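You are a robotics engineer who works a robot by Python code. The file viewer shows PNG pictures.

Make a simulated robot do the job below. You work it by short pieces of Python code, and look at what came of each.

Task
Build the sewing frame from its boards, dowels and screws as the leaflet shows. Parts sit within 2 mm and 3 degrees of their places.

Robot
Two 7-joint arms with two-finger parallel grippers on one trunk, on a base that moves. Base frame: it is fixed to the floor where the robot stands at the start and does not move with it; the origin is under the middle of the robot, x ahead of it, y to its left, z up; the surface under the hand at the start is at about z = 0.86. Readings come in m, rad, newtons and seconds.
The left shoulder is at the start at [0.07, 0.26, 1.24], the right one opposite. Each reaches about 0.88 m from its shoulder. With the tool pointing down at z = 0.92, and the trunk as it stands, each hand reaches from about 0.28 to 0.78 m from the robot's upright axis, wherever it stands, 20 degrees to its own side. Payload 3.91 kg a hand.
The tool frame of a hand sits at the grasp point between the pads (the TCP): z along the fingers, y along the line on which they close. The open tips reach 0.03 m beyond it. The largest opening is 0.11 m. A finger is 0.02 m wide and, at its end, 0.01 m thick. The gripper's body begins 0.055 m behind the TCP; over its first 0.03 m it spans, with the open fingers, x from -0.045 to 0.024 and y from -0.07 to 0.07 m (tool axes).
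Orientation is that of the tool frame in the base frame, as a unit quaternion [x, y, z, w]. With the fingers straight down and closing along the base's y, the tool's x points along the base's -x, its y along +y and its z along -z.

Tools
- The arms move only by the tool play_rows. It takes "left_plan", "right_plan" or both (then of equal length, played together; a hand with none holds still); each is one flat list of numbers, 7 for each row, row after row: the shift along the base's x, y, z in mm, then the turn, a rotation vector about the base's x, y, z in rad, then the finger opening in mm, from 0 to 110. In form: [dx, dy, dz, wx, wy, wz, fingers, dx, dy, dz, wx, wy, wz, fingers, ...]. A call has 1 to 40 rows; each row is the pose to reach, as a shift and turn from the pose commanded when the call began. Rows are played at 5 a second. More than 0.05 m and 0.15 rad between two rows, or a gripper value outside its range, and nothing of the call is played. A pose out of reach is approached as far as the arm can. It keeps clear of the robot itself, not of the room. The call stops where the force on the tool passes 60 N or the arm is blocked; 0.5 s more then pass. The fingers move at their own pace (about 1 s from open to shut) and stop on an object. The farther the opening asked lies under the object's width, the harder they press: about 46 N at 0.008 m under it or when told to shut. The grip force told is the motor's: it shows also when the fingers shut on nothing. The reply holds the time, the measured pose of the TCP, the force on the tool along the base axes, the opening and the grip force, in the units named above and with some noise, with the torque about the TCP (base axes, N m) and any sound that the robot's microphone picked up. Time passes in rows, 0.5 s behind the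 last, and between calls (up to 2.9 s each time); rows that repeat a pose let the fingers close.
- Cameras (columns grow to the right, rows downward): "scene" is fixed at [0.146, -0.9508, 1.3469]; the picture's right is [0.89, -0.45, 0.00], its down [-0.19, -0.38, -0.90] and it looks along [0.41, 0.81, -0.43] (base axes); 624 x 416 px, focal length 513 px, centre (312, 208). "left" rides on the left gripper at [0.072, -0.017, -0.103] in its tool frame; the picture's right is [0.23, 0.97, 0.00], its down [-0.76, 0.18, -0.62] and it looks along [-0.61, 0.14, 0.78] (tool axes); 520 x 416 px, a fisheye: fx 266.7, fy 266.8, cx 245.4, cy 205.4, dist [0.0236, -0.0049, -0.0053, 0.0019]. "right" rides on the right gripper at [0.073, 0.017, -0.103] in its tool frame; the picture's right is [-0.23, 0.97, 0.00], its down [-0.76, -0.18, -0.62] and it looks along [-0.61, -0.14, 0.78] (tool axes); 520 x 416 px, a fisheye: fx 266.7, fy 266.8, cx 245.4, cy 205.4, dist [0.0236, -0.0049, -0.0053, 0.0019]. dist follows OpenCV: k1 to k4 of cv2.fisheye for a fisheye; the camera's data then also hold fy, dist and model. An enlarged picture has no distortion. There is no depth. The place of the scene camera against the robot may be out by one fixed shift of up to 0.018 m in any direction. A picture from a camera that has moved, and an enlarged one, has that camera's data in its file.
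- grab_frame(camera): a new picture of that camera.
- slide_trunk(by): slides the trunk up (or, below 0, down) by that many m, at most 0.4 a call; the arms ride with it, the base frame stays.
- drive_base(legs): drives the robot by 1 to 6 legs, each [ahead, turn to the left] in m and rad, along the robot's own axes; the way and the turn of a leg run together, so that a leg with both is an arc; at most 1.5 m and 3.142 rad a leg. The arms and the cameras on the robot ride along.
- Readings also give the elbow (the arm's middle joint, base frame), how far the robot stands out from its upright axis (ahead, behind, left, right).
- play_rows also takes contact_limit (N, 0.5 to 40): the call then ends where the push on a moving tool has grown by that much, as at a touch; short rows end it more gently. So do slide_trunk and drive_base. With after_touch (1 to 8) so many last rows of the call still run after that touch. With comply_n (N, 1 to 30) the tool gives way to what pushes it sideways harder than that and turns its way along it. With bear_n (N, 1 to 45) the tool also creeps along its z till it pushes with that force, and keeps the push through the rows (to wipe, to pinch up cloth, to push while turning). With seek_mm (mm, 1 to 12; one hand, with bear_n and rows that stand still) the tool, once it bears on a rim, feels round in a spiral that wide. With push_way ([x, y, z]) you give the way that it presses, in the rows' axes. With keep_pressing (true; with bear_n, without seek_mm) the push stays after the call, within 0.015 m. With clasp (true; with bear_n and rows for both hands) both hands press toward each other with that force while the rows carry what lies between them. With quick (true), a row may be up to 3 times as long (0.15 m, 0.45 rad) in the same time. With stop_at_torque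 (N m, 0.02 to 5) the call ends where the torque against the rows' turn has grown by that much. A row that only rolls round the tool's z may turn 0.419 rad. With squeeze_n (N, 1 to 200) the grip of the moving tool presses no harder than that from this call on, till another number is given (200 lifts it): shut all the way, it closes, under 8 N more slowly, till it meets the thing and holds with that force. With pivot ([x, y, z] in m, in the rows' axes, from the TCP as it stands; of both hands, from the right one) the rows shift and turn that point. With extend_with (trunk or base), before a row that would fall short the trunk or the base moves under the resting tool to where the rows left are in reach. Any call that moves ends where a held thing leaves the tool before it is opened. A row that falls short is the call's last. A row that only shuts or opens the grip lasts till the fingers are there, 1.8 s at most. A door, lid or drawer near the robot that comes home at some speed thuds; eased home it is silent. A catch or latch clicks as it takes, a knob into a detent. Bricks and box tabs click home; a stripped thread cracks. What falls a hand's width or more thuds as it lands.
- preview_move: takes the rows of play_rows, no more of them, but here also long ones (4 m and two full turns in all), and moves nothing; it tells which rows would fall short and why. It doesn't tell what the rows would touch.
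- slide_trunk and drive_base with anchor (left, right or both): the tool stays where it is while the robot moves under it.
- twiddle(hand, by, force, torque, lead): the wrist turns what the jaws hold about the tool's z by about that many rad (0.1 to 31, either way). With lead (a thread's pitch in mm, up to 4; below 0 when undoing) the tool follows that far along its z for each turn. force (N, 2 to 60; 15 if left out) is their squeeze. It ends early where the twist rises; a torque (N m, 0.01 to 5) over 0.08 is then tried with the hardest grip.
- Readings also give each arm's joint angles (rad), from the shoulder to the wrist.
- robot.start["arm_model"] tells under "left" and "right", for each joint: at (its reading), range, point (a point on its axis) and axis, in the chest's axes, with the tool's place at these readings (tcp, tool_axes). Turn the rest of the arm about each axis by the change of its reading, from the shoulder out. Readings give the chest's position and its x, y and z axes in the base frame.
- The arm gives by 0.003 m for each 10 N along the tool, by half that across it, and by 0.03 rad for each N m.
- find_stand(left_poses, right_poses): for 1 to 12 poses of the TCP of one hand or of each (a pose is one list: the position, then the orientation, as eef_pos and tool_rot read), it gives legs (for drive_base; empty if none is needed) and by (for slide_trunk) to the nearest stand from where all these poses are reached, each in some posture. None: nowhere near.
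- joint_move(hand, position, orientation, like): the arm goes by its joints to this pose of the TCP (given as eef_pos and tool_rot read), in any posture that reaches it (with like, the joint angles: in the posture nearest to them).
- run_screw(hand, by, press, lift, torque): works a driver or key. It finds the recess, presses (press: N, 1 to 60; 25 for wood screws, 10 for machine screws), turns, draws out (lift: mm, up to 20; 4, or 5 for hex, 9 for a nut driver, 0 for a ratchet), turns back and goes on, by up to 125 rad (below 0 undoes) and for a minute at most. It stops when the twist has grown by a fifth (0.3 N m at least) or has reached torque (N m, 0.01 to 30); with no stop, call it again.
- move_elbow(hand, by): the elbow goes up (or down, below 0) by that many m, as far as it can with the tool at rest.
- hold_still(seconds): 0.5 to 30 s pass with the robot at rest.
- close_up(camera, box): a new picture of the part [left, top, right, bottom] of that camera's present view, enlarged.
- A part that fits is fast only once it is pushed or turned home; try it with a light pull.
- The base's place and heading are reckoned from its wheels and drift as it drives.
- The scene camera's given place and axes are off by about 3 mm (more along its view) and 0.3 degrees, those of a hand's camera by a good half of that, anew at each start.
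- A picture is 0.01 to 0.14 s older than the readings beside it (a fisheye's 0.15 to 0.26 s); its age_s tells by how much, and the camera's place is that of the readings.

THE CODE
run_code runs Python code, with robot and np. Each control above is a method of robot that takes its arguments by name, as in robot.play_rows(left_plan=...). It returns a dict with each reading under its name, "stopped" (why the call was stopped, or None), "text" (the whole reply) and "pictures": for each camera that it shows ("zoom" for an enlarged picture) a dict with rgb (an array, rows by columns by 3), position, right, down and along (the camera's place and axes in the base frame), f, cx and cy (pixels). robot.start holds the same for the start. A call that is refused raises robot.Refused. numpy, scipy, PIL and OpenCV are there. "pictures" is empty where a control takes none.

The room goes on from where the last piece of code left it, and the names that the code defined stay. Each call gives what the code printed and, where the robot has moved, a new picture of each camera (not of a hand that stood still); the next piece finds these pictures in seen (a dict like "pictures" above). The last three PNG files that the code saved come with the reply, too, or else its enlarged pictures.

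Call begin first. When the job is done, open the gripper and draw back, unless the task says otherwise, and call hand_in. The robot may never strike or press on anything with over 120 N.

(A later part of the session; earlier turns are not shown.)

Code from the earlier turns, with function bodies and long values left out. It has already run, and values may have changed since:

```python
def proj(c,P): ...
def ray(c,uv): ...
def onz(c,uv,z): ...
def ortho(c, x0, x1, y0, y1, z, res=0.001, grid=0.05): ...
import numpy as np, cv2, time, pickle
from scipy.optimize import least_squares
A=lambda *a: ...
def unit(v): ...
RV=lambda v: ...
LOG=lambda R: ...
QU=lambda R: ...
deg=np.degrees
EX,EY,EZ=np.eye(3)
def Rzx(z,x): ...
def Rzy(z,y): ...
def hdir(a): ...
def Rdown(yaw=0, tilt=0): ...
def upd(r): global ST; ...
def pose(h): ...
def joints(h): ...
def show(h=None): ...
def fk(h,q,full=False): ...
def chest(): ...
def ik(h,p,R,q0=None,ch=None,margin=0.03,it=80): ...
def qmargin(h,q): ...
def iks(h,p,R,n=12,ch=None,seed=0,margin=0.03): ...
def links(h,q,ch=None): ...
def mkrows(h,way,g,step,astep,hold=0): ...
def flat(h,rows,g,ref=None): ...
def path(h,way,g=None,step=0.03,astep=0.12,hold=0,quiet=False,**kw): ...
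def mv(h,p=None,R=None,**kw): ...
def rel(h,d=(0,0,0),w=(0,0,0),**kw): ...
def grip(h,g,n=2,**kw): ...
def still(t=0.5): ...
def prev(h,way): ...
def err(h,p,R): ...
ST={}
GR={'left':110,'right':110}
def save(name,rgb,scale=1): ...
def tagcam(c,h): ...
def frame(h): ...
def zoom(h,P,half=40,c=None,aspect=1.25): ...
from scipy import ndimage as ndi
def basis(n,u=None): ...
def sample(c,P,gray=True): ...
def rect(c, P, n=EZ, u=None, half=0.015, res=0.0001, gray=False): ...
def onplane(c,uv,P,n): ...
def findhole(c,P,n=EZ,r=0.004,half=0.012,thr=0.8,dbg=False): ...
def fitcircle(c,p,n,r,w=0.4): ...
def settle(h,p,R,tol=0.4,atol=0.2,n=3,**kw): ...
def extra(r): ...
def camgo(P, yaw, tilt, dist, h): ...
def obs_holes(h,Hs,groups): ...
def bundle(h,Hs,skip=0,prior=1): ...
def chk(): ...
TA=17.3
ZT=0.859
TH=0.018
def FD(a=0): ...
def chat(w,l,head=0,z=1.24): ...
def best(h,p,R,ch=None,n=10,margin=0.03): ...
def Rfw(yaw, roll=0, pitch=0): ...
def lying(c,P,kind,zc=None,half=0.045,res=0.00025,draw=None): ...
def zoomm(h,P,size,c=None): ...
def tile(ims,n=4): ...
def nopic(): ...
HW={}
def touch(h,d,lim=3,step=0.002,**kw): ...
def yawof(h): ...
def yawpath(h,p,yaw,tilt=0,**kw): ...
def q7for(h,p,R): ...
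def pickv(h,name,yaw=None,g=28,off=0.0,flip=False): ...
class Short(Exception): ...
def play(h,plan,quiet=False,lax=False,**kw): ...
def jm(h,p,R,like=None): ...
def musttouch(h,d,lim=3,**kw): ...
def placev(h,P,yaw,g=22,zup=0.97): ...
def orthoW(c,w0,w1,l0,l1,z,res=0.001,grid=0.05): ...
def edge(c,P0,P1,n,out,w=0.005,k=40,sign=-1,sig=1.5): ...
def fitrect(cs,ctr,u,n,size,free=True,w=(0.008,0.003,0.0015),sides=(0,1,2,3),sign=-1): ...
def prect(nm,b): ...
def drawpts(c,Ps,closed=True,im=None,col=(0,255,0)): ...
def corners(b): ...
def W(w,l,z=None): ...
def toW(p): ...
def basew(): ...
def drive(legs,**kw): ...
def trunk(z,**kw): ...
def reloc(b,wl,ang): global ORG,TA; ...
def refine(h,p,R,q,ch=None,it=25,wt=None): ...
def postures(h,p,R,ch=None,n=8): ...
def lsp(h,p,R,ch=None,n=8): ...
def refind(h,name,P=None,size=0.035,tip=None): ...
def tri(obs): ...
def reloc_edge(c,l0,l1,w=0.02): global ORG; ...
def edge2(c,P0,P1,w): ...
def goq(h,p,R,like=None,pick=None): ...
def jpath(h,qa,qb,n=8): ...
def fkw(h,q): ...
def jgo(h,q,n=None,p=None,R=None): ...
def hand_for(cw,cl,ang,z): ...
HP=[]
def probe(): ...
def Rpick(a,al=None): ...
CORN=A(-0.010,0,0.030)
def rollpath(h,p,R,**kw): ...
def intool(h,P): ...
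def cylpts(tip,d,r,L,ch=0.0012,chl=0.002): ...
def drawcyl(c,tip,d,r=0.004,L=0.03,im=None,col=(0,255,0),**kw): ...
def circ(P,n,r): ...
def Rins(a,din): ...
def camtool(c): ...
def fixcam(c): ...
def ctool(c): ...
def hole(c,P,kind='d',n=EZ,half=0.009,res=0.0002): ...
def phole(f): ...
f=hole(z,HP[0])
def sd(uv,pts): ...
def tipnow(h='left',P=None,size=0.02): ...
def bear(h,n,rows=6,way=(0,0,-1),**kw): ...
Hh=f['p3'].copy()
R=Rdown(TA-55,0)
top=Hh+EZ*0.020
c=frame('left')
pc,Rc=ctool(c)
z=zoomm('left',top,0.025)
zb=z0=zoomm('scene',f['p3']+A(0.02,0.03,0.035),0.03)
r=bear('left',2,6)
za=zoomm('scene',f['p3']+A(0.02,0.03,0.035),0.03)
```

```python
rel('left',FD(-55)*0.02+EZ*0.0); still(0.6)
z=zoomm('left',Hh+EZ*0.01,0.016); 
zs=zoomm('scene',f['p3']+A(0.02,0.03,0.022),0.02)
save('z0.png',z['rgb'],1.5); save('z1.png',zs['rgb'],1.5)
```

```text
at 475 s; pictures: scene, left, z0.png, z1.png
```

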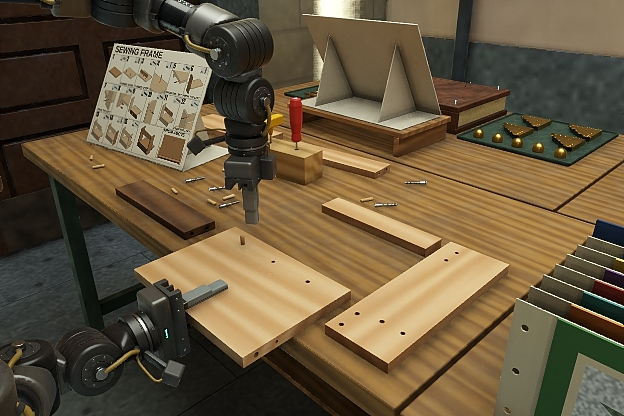

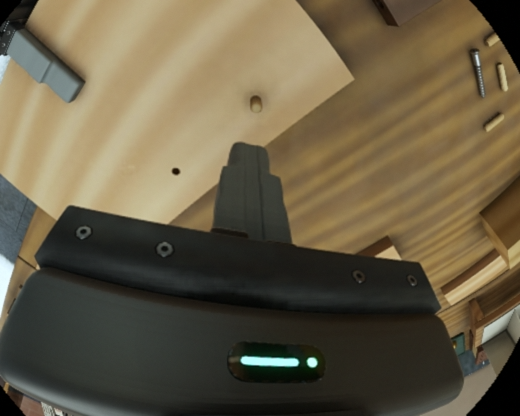

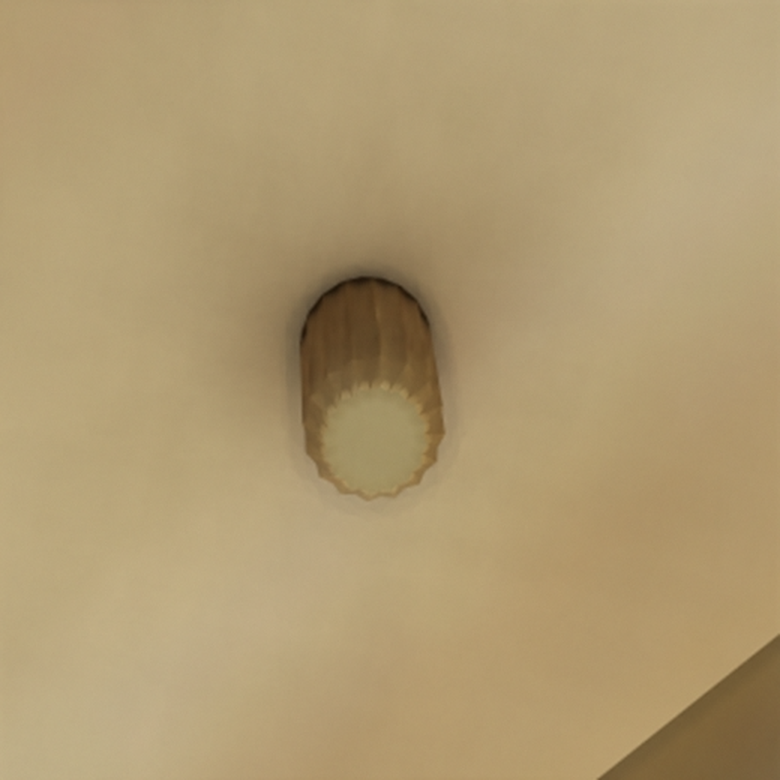

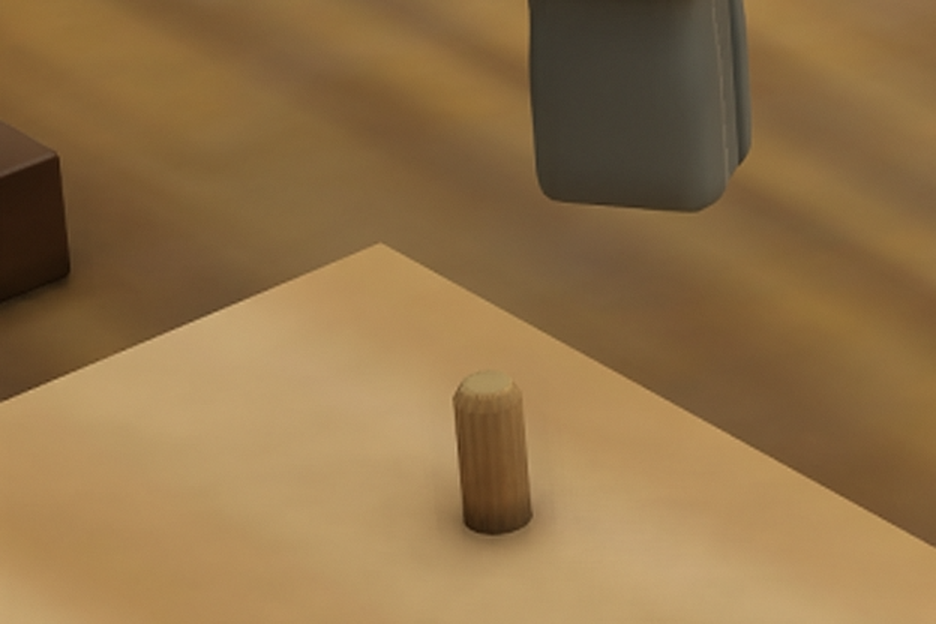

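```python
def vheight(c,uvb,uvt,zb):
    b=onz(c,A(uvb),zb); s=least_squares(lambda h:proj(c,b+EZ*h[0])-A(uvt),[0.018],x_scale=0.001); return b,s.x[0]*1000,s.fun
print(vheight(z,A(365,341)/1.5,A(375,441)/1.5,0.877))
cs=frame('scene')
Lc=W(0.4229,-0.6031,0.877); u=FD(0.49); v=FD(90.49)
Lh=lambda a,b: Lc+u*(a/1000-0.165)+v*(0.0565-b/1000)
pts=[(Lh(16,17.7),(341,324.5)),(Lh(50,17.7),(357.5,313.5)),(Lh(61,54.5),(382,321.5)),(Lh(61,90.5),(402.5,333)),(Lh(267,29.7),(446,259.5)),(Lh(301,29.7),(456.5,252.5)),(HP[1],(273,262)),(HP[2],(307.5,281.5))]
ob=[]
for P,uv in pts:
    r=robot.close_up(camera='scene',box=[int(uv[0])-12,int(uv[1])-8,int(uv[0])+12,int(uv[1])+8]); zc=r['pictures']['zoom']
    g=zc['rgb'].mean(-1); m=g<0.6*np.median(g); lab,k=ndi.label(m); i=np.argmax(np.bincount(lab.ravel())[1:])+1
    yy,xx=np.nonzero(lab==i); ob.append((P,proj(cs,cs['position']+ray(zc,A(xx.mean()+.5,yy.mean()+.5)))))
ob+=[(W(0.6299,-0.092,1.0528),A(295.5,99.5)),(W(0.6224,-0.0054,0.9946),A(270.5,117.3))]
def sc(x,c=cs):
    c=dict(c); c['position']=cs['position']+x[:3]; dR=RV(x[3:])
    for k in('right','down','along'): c[k]=dR@c[k]
    return c
s=least_squares(lambda x:np.r_[np.concatenate([(proj(sc(x),P)-uv)*(1 if i<8 else 0.3) for i,(P,uv) in enumerate(ob)]),x[3:]/0.005*0.5],np.zeros(6),x_scale=0.001)
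print(s.x[:3]*1000,deg(s.x[3:]),s.fun.round(1))
c_=sc(s.x); SC={'pos':toW(c_['position']),'ax':[A(c_[k]@FD(),c_[k]@FD(90),c_[k][2]) for k in('right','down','along')]}
lib=r'''
def tagcam(c,h):
    c=dict(c)
    if h!='scene':
        c['hand']=h; c['pt'],c['Rt']=pose(h); c['raw']=[A(c[k]) for k in('position','right','down','along')]
    else:
        c['position']=W(*SC['pos']); c['right'],c['down'],c['along']=[FD()*a[0]+FD(90)*a[1]+EZ*a[2] for a in SC['ax']]
    return c
def vheight(c,uvb,uvt,zb):
    b=onz(c,A(uvb),zb); s=least_squares(lambda h:proj(c,b+EZ*h[0])-A(uvt),[0.018],x_scale=0.001); return b,s.x[0]*1000,s.fun
def bear(h,n,rows=6,way=(0,0,-1),**kw):
    return play(h,[0,0,0,0,0,0,GR[h]]*rows,bear_n=n,push_way=[float(x) for x in way],**kw)
'''
open('lib18.py','w').write(lib); exec(lib)
zs=tagcam(zs,'scene'); print(vheight(zs,A(497,516)/1.5,A(488,384)/1.5,0.877),Hh); nopic()
```

```text
(array([ 0.3866, -0.1714,  0.877 ]), np.float64(18.40684091947727), array([ 1.4133, -0.1745]))
[-43.9671   1.7917  83.5645] [-4.9693  1.6199 -1.4973] [ 14.   -3.4  12.2   4.7  -1.7  -3.8 -18.2 -13.4   5.1   6.    8.2   3.5  -6.7   3.4 -12.3   7.4  -0.   -2.7  -0.4  -3.4  -8.7   2.8  -2.6]
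(array([ 0.3717, -0.1878,  0.877 ]), np.float64(19.111337890021186), array([ 0.4862, -0.0317])) [ 0.3874 -0.1711  0.877 ]
at 475 s; pictures: none, as the robot has not moved
```

```python
cs=upd(robot.grab_frame(camera='scene'))['pictures']['scene']
ob=[]
for P,uv in pts:
    r=robot.close_up(camera='scene',box=[int(uv[0])-12,int(uv[1])-8,int(uv[0])+12,int(uv[1])+8]); zc=r['pictures']['zoom']
    g=zc['rgb'].mean(-1); H_,W_=g.shape; m=g<0.55*np.median(g); lab,k=ndi.label(m); cm=ndi.center_of_mass(m,lab,range(1,k+1)); ar=np.bincount(lab.ravel())[1:]
    i=min([i for i in range(k) if ar[i]>300],key=lambda i:np.hypot(cm[i][0]-H_/2,cm[i][1]-W_/2))
    ob.append((P,proj(cs,cs['position']+ray(zc,A(cm[i][1]+.5,cm[i][0]+.5))))); print(uv,ob[-1][1].round(1))
ob+=[(W(0.6299,-0.092,1.0528),A(295.5,99.5)),(W(0.6224,-0.0054,0.9946),A(270.5,117.3))]
def sc(x):
    c=dict(cs); c['position']=cs['position']+x[:3]; dR=RV(x[3:])
    for k in('right','down','along'): c[k]=dR@c[k]
    return c
s=least_squares(lambda x:np.r_[np.concatenate([(proj(sc(x),P)-uv)*(1 if i<8 else 0.3) for i,(P,uv) in enumerate(ob)]),x[3:]/0.005*0.5],np.zeros(6),x_scale=0.001)
print(s.x[:3]*1000,deg(s.x[3:]),s.fun.round(1))
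c_=sc(s.x); SC={'pos':toW(c_['position']),'ax':[A(c_[k]@FD(),c_[k]@FD(90),c_[k][2]) for k in('right','down','along')]}
zs=tagcam(zs,'scene'); print(vheight(zs,A(497,516)/1.5,A(488,384)/1.5,0.877),Hh,SC); nopic()
```

```text
(341, 324.5) [341.4 324.3]
(357.5, 313.5) [357.2 313.7]
(382, 321.5) [382.1 321.6]
(402.5, 333) [402.8 333.3]
(446, 259.5) [446.2 260.3]
(456.5, 252.5) [456.8 253. ]
(273, 262) [273.3 261.7]
(307.5, 281.5) [307.8 281.7]
[ -6.7882  -1.1743 -12.0026] [ 0.1594  0.4753 -0.0661] [-0.1  0.1  0.   0.1  0.   0.   0.2  0.  -0.1  0.3 -0.1  0.3 -0.3 -0.3  0.2 -0.5  0.1  0.  -0.1  0.2  0.3  0.8 -0.1]
(array([ 0.3891, -0.1715,  0.877 ]), np.float64(17.352215791640074), array([-0.5134,  0.0393])) [ 0.3874 -0.1711  0.877 ] {'pos': array([-0.1576, -0.9533,  1.3349]), 'ax': [array([ 0.715 , -0.6991, -0.0087]), array([-0.3071, -0.3028, -0.9022]), array([ 0.6282,  0.6477, -0.4311])]}
at 475 s; pictures: none, as the robot has not moved
```

```python
lib=r'''
def intool(h,P): p,R=pose(h); return R.T@(A(P)-p)
HELD={}
def tipnow(h,c=None):
    c=frame(h) if c is None else c; pc,Rc=ctool(c); return pc+Rc@HELD[h]['tip']
def hoverpick(h,name,a=None,via=1.0,g=20):
    o=HW[name]; a=o['a'] if a is None else a; R=Rpick(a); L=0.03 if name[0]=='d' else 0.05
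    p0=pose(h)[0]
    if p0[2]<via-0.01: mv(h,A(p0[0],p0[1],via))
    p=o['p']-FD(a)*(0.025+L/2)+EZ*0.042-R@CORN
    rollpath(h,A(p[0],p[1],max(via,p[2])),R,g=g); mv(h,p,R); still(0.6)
    return refind(h,name,tip=a,size=0.035 if name[0]=='d' else 0.042)
def slantpick(h,name,s0=None):
    o=HW[name]; L=0.03 if name[0]=='d' else 0.05
    s0=s0 if s0 is not None else (0.006 if name[0]=='d' else 0.011)
    R=Rpick(o['a']); cpt=o['p']-o['d']*(L/2-s0); cpt[2]=ZT
    mv(h,cpt+EZ*0.028-R@CORN,R,step=0.015); r=mv(h,cpt+EZ*0.006-R@CORN,R,step=0.006,contact_limit=4,hold=1)
    if r['stopped']: raise Short('early touch')
    for it in range(3):
        still(0.5); c=frame(h); pc,Rc=ctool(c); z=zoomm(h,o['p'],0.035,c); o2=lying(z,o['p'],name[0],half=0.04)
        if o2['d']@o['d']<0: o2['d']=-o2['d']; o2['a']=(o2['a']+360)%360-180
        if o2['d']@o['d']<0.97 or np.linalg.norm(o2['p']-o['p'])>0.007: o2=o; print('  kept old place')
        e=o2['p']-o2['d']*(L/2-s0)-(pc+Rc@CORN); e[2]=0; ea,es=e@o2['d'],e@np.cross(EZ,o2['d'])
        print('  off along %.1f side %.1f'%(ea*1000,es*1000))
        if abs(ea)<0.0012 and abs(es)<0.002: break
        rel(h,e)
    musttouch(h,(0,0,-0.012),2,step=0.001); still(0.5); p,R=pose(h); zc=(p+R@CORN)[2]
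    c=frame(h); pc,Rc=ctool(c); z=zoomm(h,o['p'],0.035,c); o3=lying(z,o2['p'],name[0],half=0.04)
    if abs(o3['d']@o2['d'])<0.97 or np.linalg.norm(o3['p']-o2['p'])>0.005: o3=o2
    s=(pc+Rc@CORN-o3['p'])@o2['d']+L/2; print('  corner z %.4f s %.1f'%(zc,s*1000))
    assert zc<ZT+0.0035
    grip(h,0,2); d=Rc.T@o2['d']; d=unit(A(d[0],0,d[2])); up=np.cross(EY,d)
    ax=0.0037 if name[0]=='d' else 0.0043
    HELD[h]=dict(name=name,d=d,tip=CORN+up*ax+d*(L-s),L=L,s=s)
    rel(h,(0,0,0.06),step=0.012); still(0.5); print('  gap',ST[h+'_finger_gap'])
    assert ST[h+'_finger_gap']>0.003
    c=frame(h); pc,Rc=ctool(c); H=HELD[h]; z=zoomm(h,pc+Rc@(H['tip']-d*L*0.4),L*0.7,c)
    return drawcyl(z,pc+Rc@H['tip'],Rc@d,0.004 if name[0]=='d' else 0.0035,L)
def aim(h,P,a,kind='d',hover=0.008,tol=0.0009,n=4,via=None):
    H=HELD[h]; R=Rins(a,H['d']); P=A(P)
    if via is not None:
        p0=pose(h)[0]
        if p0[2]<via-0.01: mv(h,A(p0[0],p0[1],via))
        p=P+EZ*0.07-R@H['tip']; rollpath(h,A(p[0],p[1],max(via,p[2])),R)
    mv(h,P+EZ*(hover+0.02)-R@H['tip'],R,step=0.02); mv(h,P+EZ*(hover+0.003)-R@H['tip'],R,step=0.008)
    for it in range(n):
        still(0.6); c=frame(h); z=zoomm(h,P+EZ*0.005,0.02,c); f=hole(z,P,kind,half=0.012 if it==0 else 0.007)
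        assert f is not None and f['score']>0.6,('no hole',f)
        e=f['p3']-tipnow(h,z); P=f['p']; ew=A(e@FD(),e@FD(90),e[2])*1000
        print('  hole-tip',ew.round(1),'dia %.2f sc %.2f'%(f['r']*2000,f['score']),'z',f['p3'][2].round(4))
        if np.hypot(e[0],e[1])<tol or it==n-1: break
        g=1.0 if np.hypot(e[0],e[1])>0.002 else 0.7
        rel(h,(e[0]*g,e[1]*g,(e[2]+hover)*0.7))
    pc,Rc=ctool(z); im=drawcyl(z,pc+Rc@H['tip'],Rc@H['d'],0.004 if H['L']<0.04 else 0.0035,H['L']); im=drawpts(z,circ(f['p'],EZ,f['r']),im=im)
    H['hole']=f['p']; H['zsurf']=pose(h)[0][2]+e[2]; H['e']=e
    return im
def depth(h): return (HELD[h]['zsurf']-pose(h)[0][2])*1000
def enter(h,maxd=0.007,lim=4):
    H=HELD[h]; dz=H['zsurf']-maxd-pose(h)[0][2]
    r=touch(h,(0,0,dz),lim,step=0.001); still(0.5); print('  touch',r['stopped'] is not None,'depth %.1f'%depth(h),ST[h+'_mean force'])
    return depth(h)
'''
open('lib19.py','w').write(lib); exec(lib)
HW['d1'].update(p=W(0.439,-0.07,0.863),a=-2.5,d=FD(-2.5))
o=hoverpick('left','d1'); im=slantpick('left','d1'); print(HELD); save('z0.png',tile([o['im'],im]))
```

```text
d1 [ 0.4387 -0.0718  0.863 ] -3.0 0.59
  off along 1.6 side 0.6
  off along -0.8 side -0.3
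  corner z 0.8590 s 6.7
  gap 0.0061
{'left': {'name': 'd1', 'd': array([0.6396, 0.    , 0.7687]), 'tip': array([0.0078, 0.    , 0.0456]), 'L': 0.03, 's': np.float64(0.0066784348506179776)}}
at 493 s; pictures: scene, left, z0.png
```

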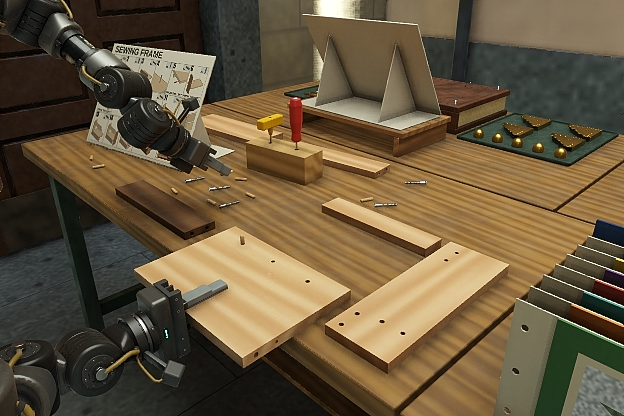

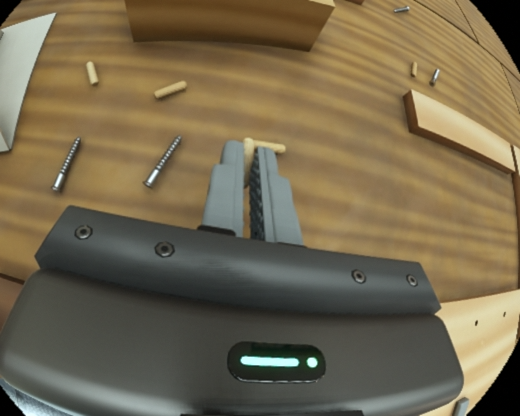

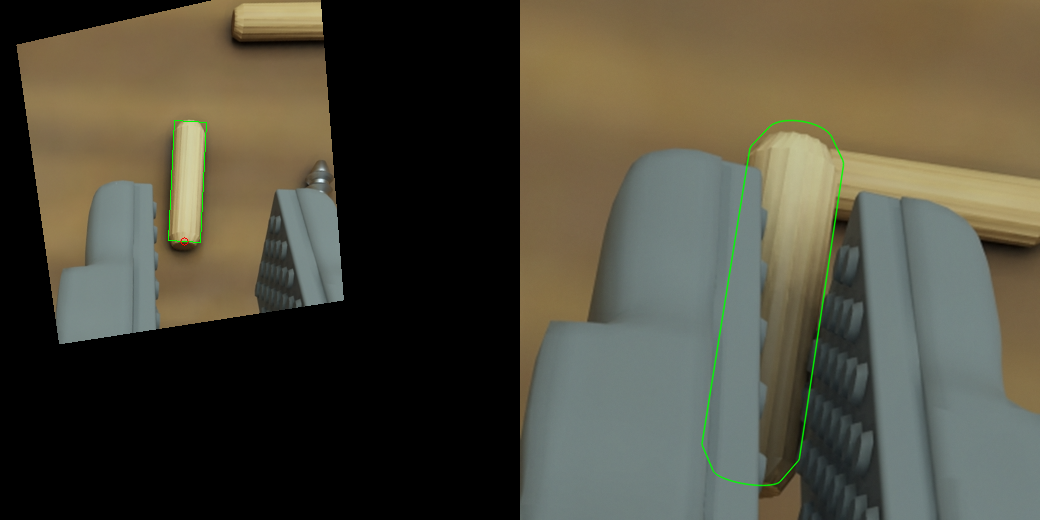

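```python
im=aim('left',HP[2],-68,via=1.0); save('z0.png',im); d=enter('left'); show('left')
z=zoomm('scene',HP[2]+EZ*0.02,0.03); save('z1.png',z['rgb'])
```

```text
hole-tip [  0.1   2.2 -10.2] dia 8.07 sc 1.00 z 0.8787
  hole-tip [-0.1  0.  -8.8] dia 8.12 sc 1.00 z 0.8792
  touch False depth 4.1 [-0.05, -0.66, 2.3]
left p [ 0.4257 -0.3159  0.9131] z [ 0.408 -0.491 -0.77 ] x [-0.492  0.593 -0.638] F [-0.2, -0.3, 2.6] T [-0.01, -0.09, -0.01] gap 0.0061 gf 46.0 q [ 0.91  0.02 -1.34  1.36 -0.77 -0.57  1.14]
at 507 s; pictures: scene, left, z0.png, z1.png
```

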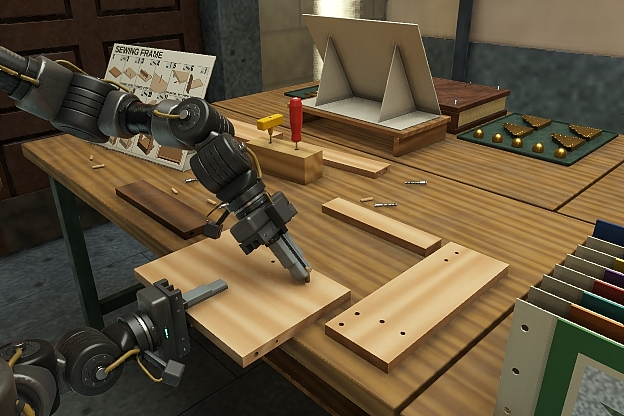

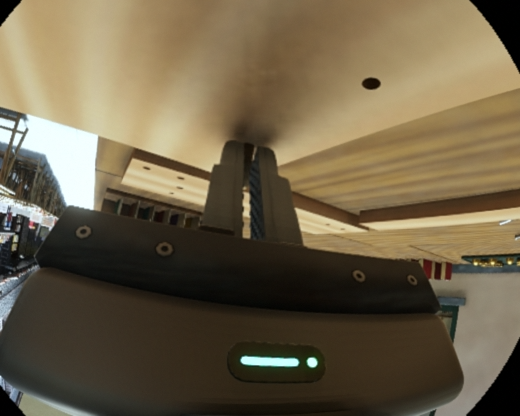

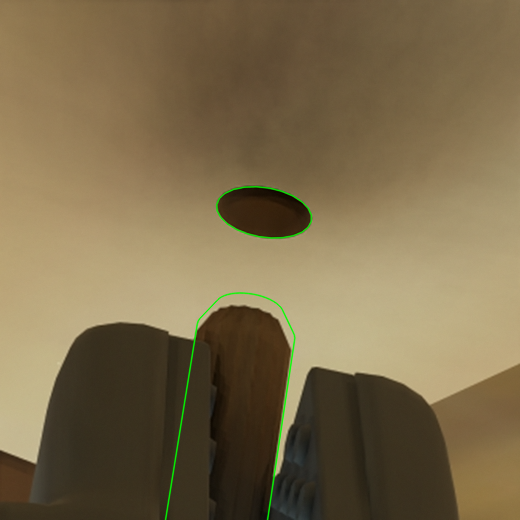

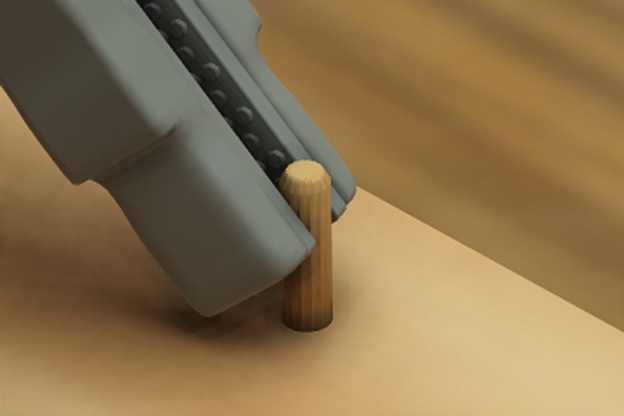

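```python
lib=r'''
def pushin(h,n=14,rows=10):
    bear(h,n,rows); print('  pushed depth %.1f'%depth(h),ST.get(h+'_mean force'))
    bear(h,2,6); print('  eased depth %.1f'%depth(h),ST[h+'_force'])
def letgo(h,g=18,up=0.04):
    grip(h,g,2); rel(h,(0,0,up),step=0.01)
def presshome(h,P,a,out=0.02,n=30,tilt=0):
    grip(h,0,1); R=Rdown(TA+a,tilt); top=A(P)+EZ*out; K=A(0,0,0.03) if tilt==0 else A(0.0095,0,0.0295)
    mv(h,top+EZ*0.025-R@K,R); mv(h,top+EZ*0.008-R@K,R,step=0.008,hold=1); settle(h,top+EZ*0.008-R@K,R,1.5,1,1)
    musttouch(h,(0,0,-0.02),3,step=0.001); z0=pose(h)[0][2]; hh=lambda:((pose(h)[0]+pose(h)[1]@K)[2]-P[2])*1000
    h0=hh(); bear(h,n*0.5,6); bear(h,n,10); h1=hh(); F=ST.get(h+'_mean force'); bear(h,2,7); h2=hh()
    print('  press: top at %.1f -> %.1f -> %.1f'%(h0,h1,h2),F); rel(h,(0,0,0.035),step=0.01)
'''
open('lib20.py','w').write(lib); exec(lib)
pushin('left'); letgo('left'); H2=HELD['left']['hole'].copy(); H2[2]=ZT+TH
H2=HP[2]; presshome('left',H2,-68,tilt=20); still(0.5)
save('z0.png',tile([zoomm('scene',P+EZ*0.01,0.02)['rgb'] for P in (Hh,H2)]))
```

```text
pushed depth 9.0 [0.18, 0.76, 10.4]
  eased depth 9.2 [1.1, 1.4, 3.5]
  press: top at 27.9 -> 18.0 -> 19.8 [-2.85, 3.87, 26.29]
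at 524 s; pictures: scene, left, z0.png
```

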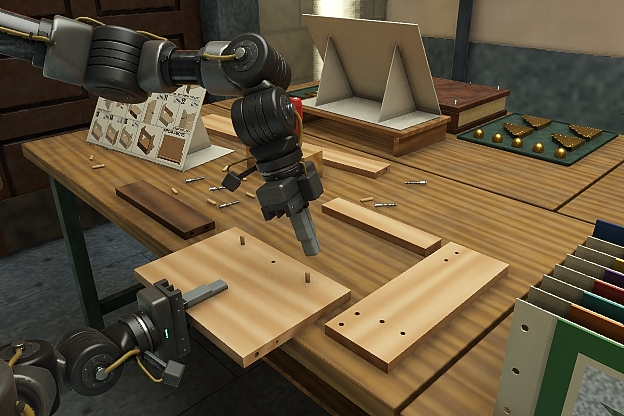

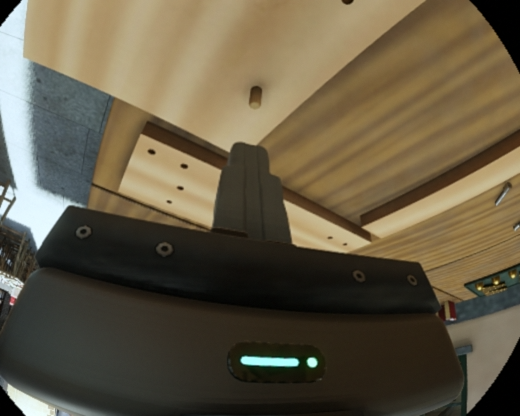

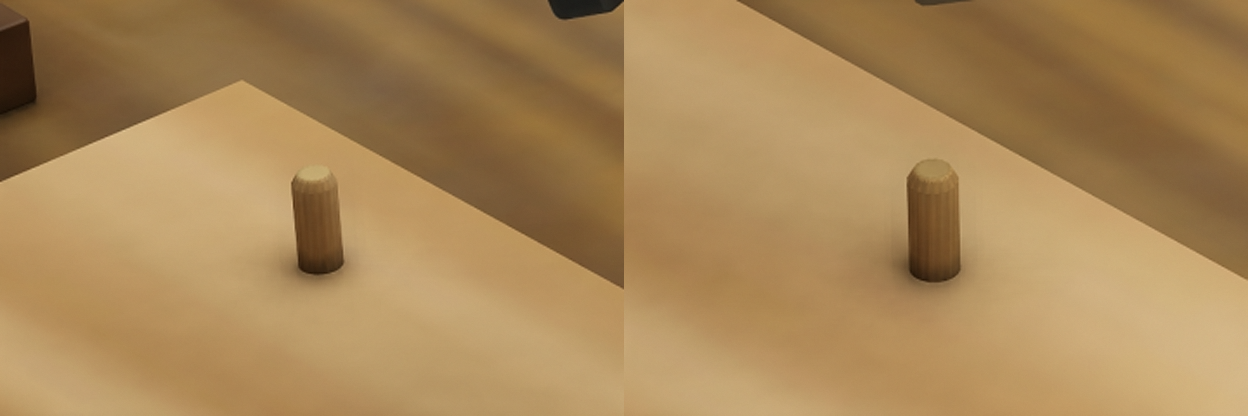

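```python
mv('left',W(0.36,-0.15,1.08),Rdown(TA-70,20))
grip('right',44,3)
R=Rfw(0,-90); mv('right',W(0.09,-0.37,0.868),R,step=0.015,contact_limit=8)
path('right',[(W(0.095,-0.44,0.95),Rfw(10,-90)),(W(0.24,-0.48,0.99),Rfw(12,-90)),(W(0.34,-0.52,1.04),Rfw(10,-90))]); show('right')
drive([[0.11,0]]); trunk(1.27)
mv('left',W(0.53,-0.27,1.03),Rdown(TA-90,25),g=80); still(0.6); show('left')
c=frame('left'); z=zoomm('left',W(0.56,-0.36,ZT+TH),0.12,c)
BF=fitrect([z,c],W(0.56,-0.40,ZT+TH),FD(90),EZ,(0.259,0.052),free=False,sides=(0,2,3),w=(0.015,0.006,0.003)); prect('F',BF); save('z0.png',drawpts(z,corners(BF)))
```

```text
right p [ 0.4856 -0.3883  1.0421] z [ 0.882  0.47  -0.006] x [ 0.47  -0.882  0.004] F [-0.7, 0.4, -0.5] T [0.0, -0.03, 0.02] gap 0.0438 gf 0.0 q [ 0.19  0.71 -0.96  2.07  0.77 -0.4  -1.18]
drive  (array([-0.0765, -0.2798]), 0.22, 1.3396)
trunk  1.2697
left p [ 0.5905 -0.0952  1.0296] z [ 0.131 -0.403 -0.906] x [-0.274  0.863 -0.424] F [-0.1, 0.6, 0.4] T [0.0, -0.01, -0.02] gap 0.0797 gf 0.1 q [ 1.6   0.17 -1.62  1.2  -1.16  0.26  1.09]
F [ 0.5609 -0.3939  0.877 ] ang 90.24 size [259.  52.] [71, 0, 47, 80]
at 541 s; pictures: scene, right, left, z0.png
```

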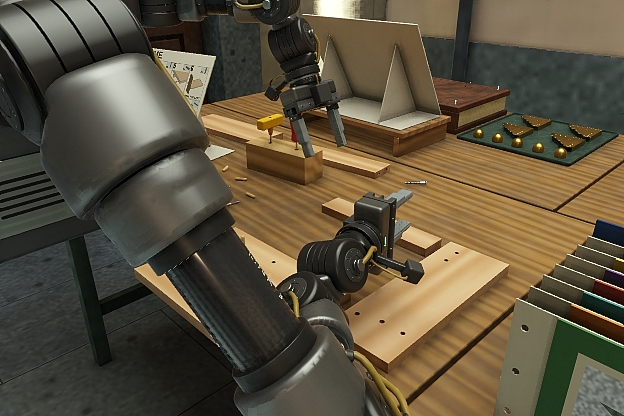

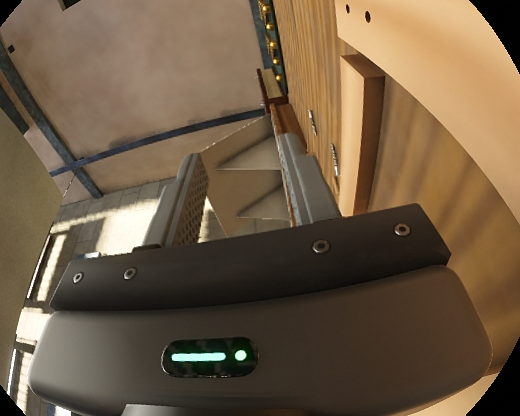

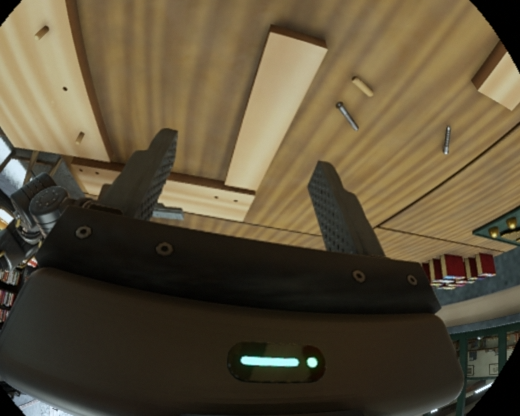

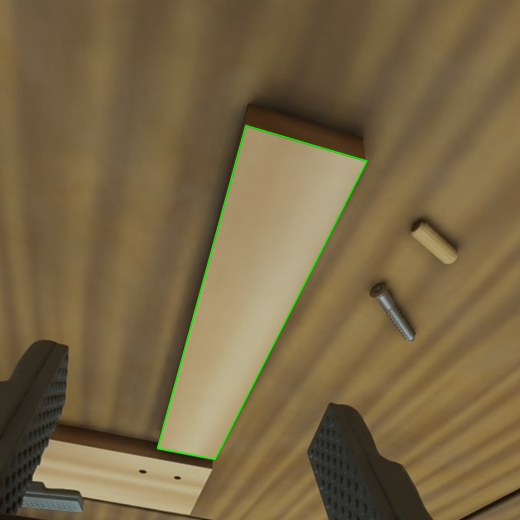

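```python
R=Rdown(TA-90+0.24,20); K=A(0.01,0,0.03); g=BF['p']+BF['u']*0.088; g[2]=ZT+0.002
mv('left',g+EZ*0.04-R@K,R,g=76); r=mv('left',g-R@K,R,step=0.008,contact_limit=5); print(r['stopped'])
grip('left',40,3); show('left')
pc,Rc=ctool(frame('left')); Fc=BF['p'].copy(); Fc[2]=ZT+0.009
F_in=Rc.T@(Fc-pc); F_R=Rc.T@np.stack([BF['u'],BF['v'],EZ],1); print(F_in,F_R)
rel('left',(0,0,0.04),step=0.01)
mv('right',W(0.43,-0.56,1.05),Rfw(10,-90),g=50)
tgt=W(0.53,-0.37,1.05); mv('left',tgt-R@F_in,R); still(0.6); show()
```

```text
None
left p [ 0.6285 -0.1158  0.894 ] z [ 0.105 -0.325 -0.94 ] x [-0.291  0.894 -0.341] F [0.6, -0.1, -0.2] T [-0.03, 0.0, 0.02] gap 0.0517 gf 45.8 q [ 1.42 -0.14 -1.86  0.61 -1.03  0.37  0.86]
[-0.0758 -0.0007  0.0553] [[ 0.9397  0.0024 -0.3421]
 [ 0.0027 -1.      0.0004]
 [-0.3421 -0.0013 -0.9397]]
left p [ 0.5937 -0.1032  1.076 ] z [ 0.105 -0.327 -0.939] x [-0.29   0.893 -0.344] F [0.9, -1.0, -0.3] T [0.16, 0.06, 0.01] gap 0.0517 gf 46.1 q [ 1.71  0.09 -1.66  1.15 -1.24  0.32  1.13]
right p [ 0.5804 -0.3977  1.0489] z [ 0.885  0.465 -0.001] x [ 0.465 -0.885 -0.001] F [-0.3, 0.1, 1.4] T [-0.05, -0.02, 0.01] gap 0.0499 gf 0.0 q [ 0.17  0.88 -0.88  2.31  0.77 -0.55 -1.17]
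at 551 s; pictures: scene, right, left
```

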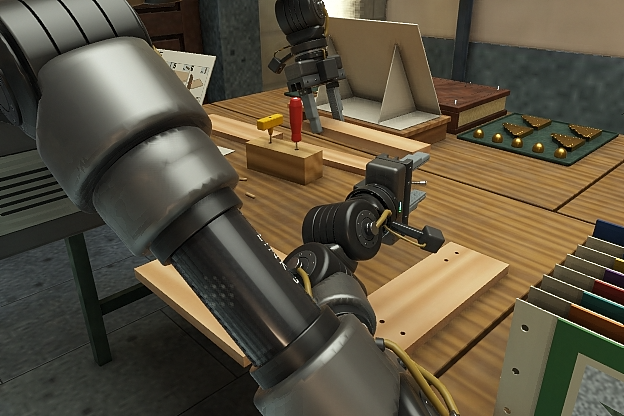

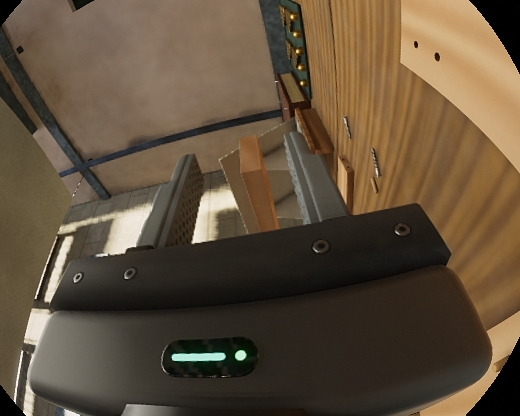

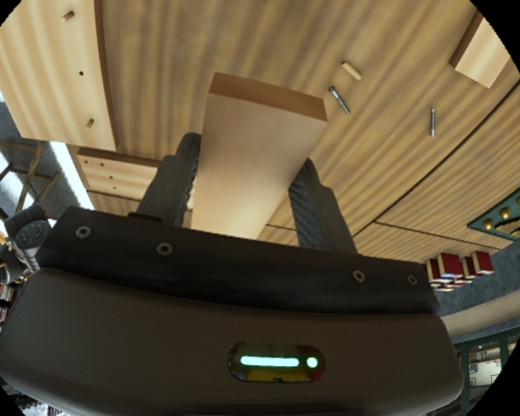

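```python
R=Rdown(TA-90+12,20); mv('left',W(0.53,-0.385,1.05)-R@F_in,R); still(0.6)
c=frame('left'); pc,Rc=ctool(c); Fc=pc+Rc@F_in; FR=Rc@F_R; print(toW(Fc),FR)
dirn=-FR[:,1]; Rr=Rzx(dirn,-FR[:,0]); pr=Fc-dirn*0.016
way=[(pr-dirn*0.065,Rr),(pr,Rr)]; print(prev('right',way))
path('right',way[:1]); still(0.5)
z=zoomm('right',Fc-dirn*0.026-FR[:,0]*0.06,0.08)
box=[Fc-dirn*0.026+FR[:,0]*a*0.1295+FR[:,2]*b*0.009 for a,b in[(1,1),(1,-1),(-1,-1),(-1,1)]]; save('z0.png',drawpts(z,box))
```

```text
[ 0.5273 -0.3847  1.0501] [[-0.4856 -0.8742  0.0026]
 [ 0.8742 -0.4856  0.0045]
 [-0.0027  0.0045  1.    ]]
every row is in reach
at 555 s; pictures: scene, right, left, z0.png
```

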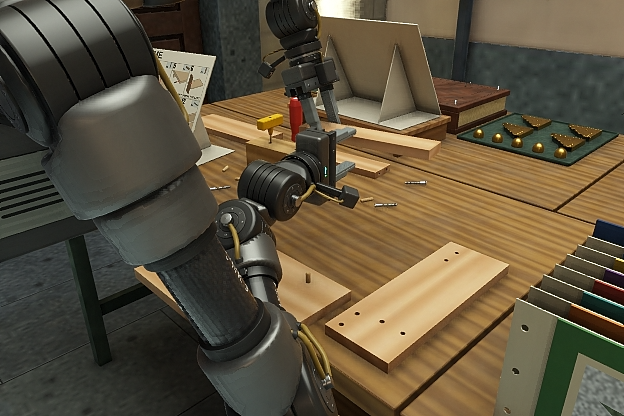

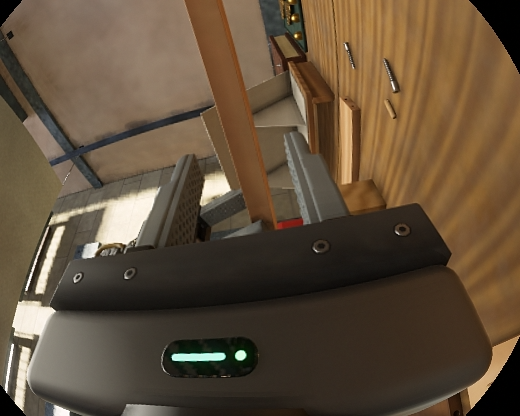

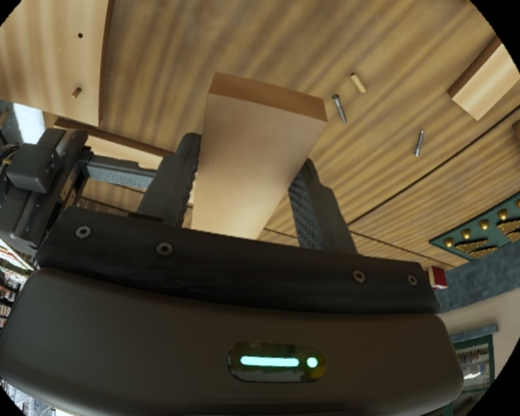

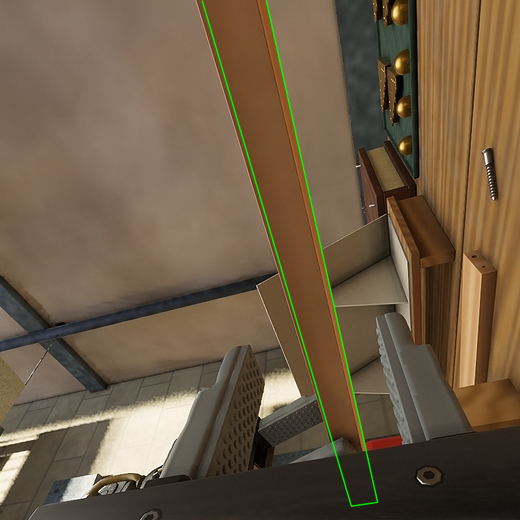

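```python
r=mv('right',pr+EZ*0.001,Rr,step=0.012,contact_limit=6); print(r['stopped'],settle('right',pr+EZ*0.001,Rr,0.8,0.4,2))
grip('right',0,3); show()
assert 0.015<ST['right_finger_gap']<0.02
grip('left',80,3); p,R=pose('left'); mv('left',p-R[:,2]*0.06,R,step=0.015); mv('left',W(0.48,-0.12,1.18)); still(0.5); show()
```

```text
None (array([ 1.405 , -0.8457,  0.3189]), array([-0.3134, -0.1025, -0.0185]))
left p [ 0.5776 -0.1224  1.076 ] z [ 0.17  -0.299 -0.939] x [-0.467  0.815 -0.344] F [0.5, 0.0, -0.8] T [0.13, 0.11, 0.01] gap 0.0517 gf 46.0 q [ 1.7   0.12 -1.61  1.32 -1.23  0.18  1.47]
right p [ 0.6071 -0.2121  1.0506] z [ 0.874  0.486 -0.003] x [ 0.486 -0.874 -0.003] F [-0.4, -0.1, 0.5] T [0.02, -0.03, 0.05] gap 0.0176 gf 46.0 q [ 0.4   0.32 -0.93  2.03  0.76 -0.67 -1.48]
left p [0.4972 0.0347 1.1794] z [ 0.169 -0.297 -0.94 ] x [-0.465  0.817 -0.342] F [0.8, 0.0, 0.0] T [-0.01, -0.01, -0.01] gap 0.0796 gf 0.0 q [ 2.    0.54 -1.74  1.66 -1.23  0.44  1.44]
right p [ 0.6068 -0.2107  1.0506] z [ 0.874  0.486 -0.006] x [ 0.486 -0.874 -0.002] F [0.1, -0.3, 0.0] T [-0.03, 0.07, -0.01] gap 0.0174 gf 45.9 q [ 0.4   0.32 -0.93  2.03  0.76 -0.67 -1.48]
at 566 s; pictures: scene, right, left
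```

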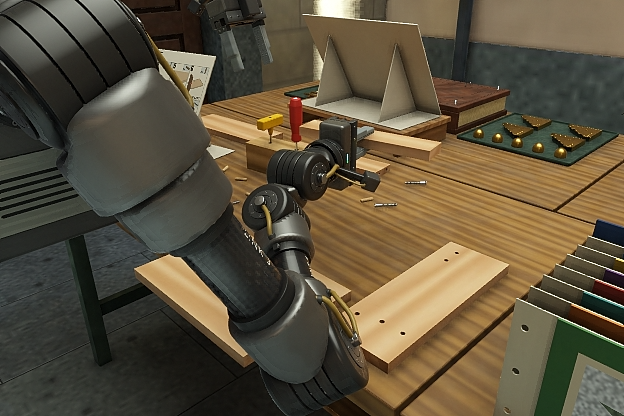

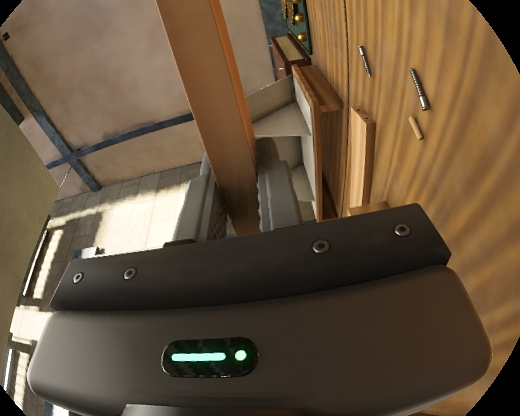

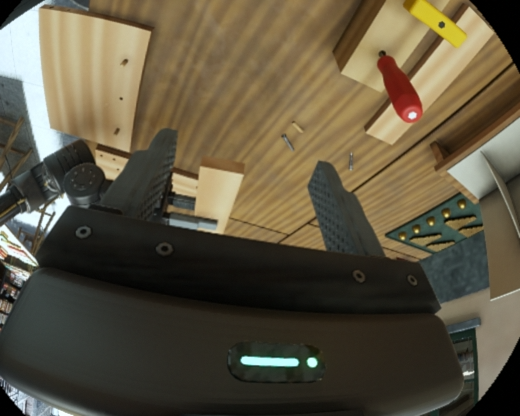

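```python
print(toW(A(ST['right_elbow'])))
r=upd(robot.move_elbow(hand='right',by=0.2)); print(extra(r),toW(A(ST['right_elbow']))); show('right')
Rf=Rdown(TA+90)
way=[(W(0.50,-0.38,1.04),Rfw(5,-90,45)),(W(0.42,-0.37,1.0),Rf),(W(0.316,-0.369,0.96),Rf)]
print(prev('right',way)); lsp('right',way[-1][0],Rf)
```

```text
[ 0.1531 -0.636   0.9405]
right hand out of reach, approached as far as the arm can: row 1 [ 0.2805 -0.6771  1.0699]
right p [ 0.6067 -0.2108  1.0502] z [ 0.874  0.486 -0.006] x [ 0.486 -0.874 -0.002] F [0.6, 0.6, -0.3] T [-0.02, 0.06, 0.0] gap 0.0174 gf 46.1 q [ 0.99  0.45 -1.85  1.98  1.46 -0.84 -1.25]
right hand would fall short: row 2, 3 (row 2: joint 6 at its end (1 is at the shoulder); short by 0.065 m and 0.559 rad; another posture of the arm reaches the last pose; with extend_with the robot looks for a place from which the rows are in reach)
at 568 s; pictures: scene
```

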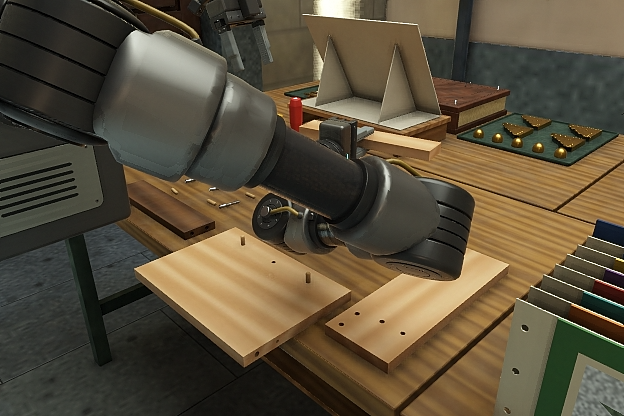

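```python
lib=r'''
SEEDS=[[1.8,0.5,-2.1,2.0,-1.15,0,0],[1.6,0.1,-2.1,1.2,-1.1,0.3,0],[0,0.3,-1,1.9,1,-0.2,0],[1.0,0.5,-1.5,1.9,-0.5,-0.8,0],[0.5,0.9,-1.2,1.8,0,0,0]]
def iks(h,p,R,n=12,ch=None,seed=0,margin=0.03):
    out=[]; S=[joints(h)]+[A(s[:6]+[j]) for s in SEEDS for j in(-1.6,1.6)]
    for q0 in S:
        q,e=ik(h,p,R,q0,ch,margin,40)
        if e<1e-3 and all(np.abs(q-o).max()>0.3 for o in out): out.append(q)
    return out
def dense(h,way,step=0.06,astep=0.3): return mkrows(h,way,0,step,astep)
def jplan(h,way,qend=None,step=0.06,astep=0.3,verbose=True):
    rows=dense(h,way,step,astep); q=joints(h); qs=[]
    if qend is not None:
        q=qend
        for p,R in rows[::-1]:
            q,e=ik(h,p,R,q,margin=0.01); assert e<2e-3,('back ik',e); q=refine(h,p,R,q,it=3); qs.append(q)
        qs=qs[::-1]
    else:
        for p,R in rows:
            q,e=ik(h,p,R,q,margin=0.01); assert e<2e-3,('ik',e,len(qs)); q=refine(h,p,R,q,it=3); qs.append(q)
    if verbose:
        for q in qs: print(q.round(2),'m',round(qmargin(h,q),2),'elbow',toW(links(h,q)[3]).round(2))
    return rows,qs
def jrun(h,rows,qs,every=1):
    for i,((p,R),q) in enumerate(zip(rows,qs)):
        if (i+1)%every==0 or i==len(qs)-1: jm(h,p,R,q)
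'''
open('lib21.py','w').write(lib); exec(lib)
o=lsp('right',way[-1][0],Rf)
rows,qs=jplan('right',way)
```

```text
[ 1.82  0.14 -2.09  2.13 -1.03 -0.04  1.92] m 0.38 elbow [ 0.36 -0.56  1.35]
Traceback (most recent call last):
  File "code79", line 29, in <module>
    rows,qs=jplan('right',way)
            ~~~~~^^^^^^^^^^^^^
AssertionError: ('ik', np.float64(0.00625182230892292), 3)
at 568 s; pictures: none, as the robot has not moved
```

```python
def jsweep(h,qa,qb,pts,n=8):
    for s in np.linspace(0,1,n):
        q=qa+(qb-qa)*s; Lk=links(h,q); p,R=fkw(h,q)
        print('tcp',toW(p).round(2),'z',A(R[:,2]@FD(),R[:,2]@FD(90),R[2,2]).round(1),'pts',[toW(p+R@A(x)).round(2).tolist() for x in pts],'elbow',toW(Lk[3]).round(2))
for yaw in (90,270):
    pg,Rg_=W(0.42,-0.44,1.06),Rdown(TA+yaw); o=lsp('right',pg,Rg_); jsweep('right',joints('right'),o[0],[(0.13,0,0.016),(-0.13,0,0.016)])
```

```text
[ 2.05  0.33 -2.13  1.9  -1.06  0.3   1.52] m 0.41 elbow [ 0.32 -0.64  1.42]
tcp [ 0.51 -0.39  1.05] z [ 1.   0.2 -0. ] pts [[0.55, -0.51, 1.05], [0.5, -0.26, 1.05]] elbow [ 0.28 -0.68  1.07]
tcp [ 0.51 -0.3   1.11] z [0.9 0.5 0.1] pts [[0.59, -0.4, 1.1], [0.45, -0.18, 1.11]] elbow [ 0.31 -0.67  1.11]
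tcp [ 0.48 -0.23  1.12] z [0.6 0.8 0.1] pts [[0.59, -0.3, 1.11], [0.38, -0.14, 1.13]] elbow [ 0.33 -0.66  1.16]
tcp [ 0.44 -0.19  1.1 ] z [ 0.4  0.9 -0.1] pts [[0.56, -0.23, 1.08], [0.33, -0.13, 1.12]] elbow [ 0.35 -0.66  1.21]
tcp [ 0.42 -0.2   1.06] z [ 0.2  0.9 -0.4] pts [[0.53, -0.23, 1.01], [0.3, -0.14, 1.1]] elbow [ 0.35 -0.65  1.27]
tcp [ 0.41 -0.25  1.03] z [ 0.1  0.7 -0.7] pts [[0.51, -0.31, 0.96], [0.32, -0.17, 1.08]] elbow [ 0.35 -0.65  1.32]
tcp [ 0.42 -0.34  1.02] z [ 0.   0.4 -0.9] pts [[0.47, -0.44, 0.97], [0.36, -0.22, 1.05]] elbow [ 0.34 -0.64  1.37]
tcp [ 0.42 -0.44  1.06] z [-0. -0. -1.] pts [[0.42, -0.57, 1.04], [0.42, -0.31, 1.04]] elbow [ 0.32 -0.64  1.42]
[ 2.05  0.34 -2.13  1.9  -1.06  0.3  -1.62] m 0.4 elbow [ 0.32 -0.64  1.42]
tcp [ 0.51 -0.39  1.05] z [ 1.   0.2 -0. ] pts [[0.55, -0.51, 1.05], [0.5, -0.26, 1.05]] elbow [ 0.28 -0.68  1.07]
tcp [ 0.51 -0.3   1.11] z [0.9 0.5 0.1] pts [[0.57, -0.4, 1.16], [0.46, -0.18, 1.06]] elbow [ 0.31 -0.67  1.11]
tcp [ 0.48 -0.23  1.12] z [0.6 0.8 0.1] pts [[0.55, -0.28, 1.22], [0.42, -0.15, 1.03]] elbow [ 0.33 -0.66  1.16]
tcp [ 0.44 -0.19  1.1 ] z [ 0.4  0.9 -0.1] pts [[0.5, -0.19, 1.22], [0.39, -0.17, 0.98]] elbow [ 0.35 -0.66  1.21]
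tcp [ 0.42 -0.2   1.06] z [ 0.2  0.9 -0.4] pts [[0.45, -0.14, 1.17], [0.39, -0.23, 0.94]] elbow [ 0.35 -0.65  1.26]
tcp [ 0.41 -0.25  1.03] z [ 0.1  0.7 -0.7] pts [[0.42, -0.15, 1.11], [0.4, -0.33, 0.93]] elbow [ 0.35 -0.65  1.32]
tcp [ 0.42 -0.34  1.02] z [ 0.   0.4 -0.9] pts [[0.41, -0.21, 1.06], [0.42, -0.45, 0.96]] elbow [ 0.34 -0.64  1.37]
tcp [ 0.42 -0.44  1.06] z [-0.  0. -1.] pts [[0.42, -0.31, 1.04], [0.42, -0.57, 1.04]] elbow [ 0.32 -0.64  1.42]
at 568 s; pictures: none, as the robot has not moved
```

```python
mv('left',W(0.42,0.03,1.2),Rdown(TA-70,10))
way=[(W(0.47,-0.34,1.08),Rfw(45,-90)),(W(0.44,-0.33,1.07),Rfw(70,-90,35)),(W(0.44,-0.38,1.05),Rfw(70,-90,90)),(W(0.40,-0.38,1.03),Rdown(TA+90))]
print(prev('right',way))
```

```text
every row is in reach
at 570 s; pictures: scene, left
```

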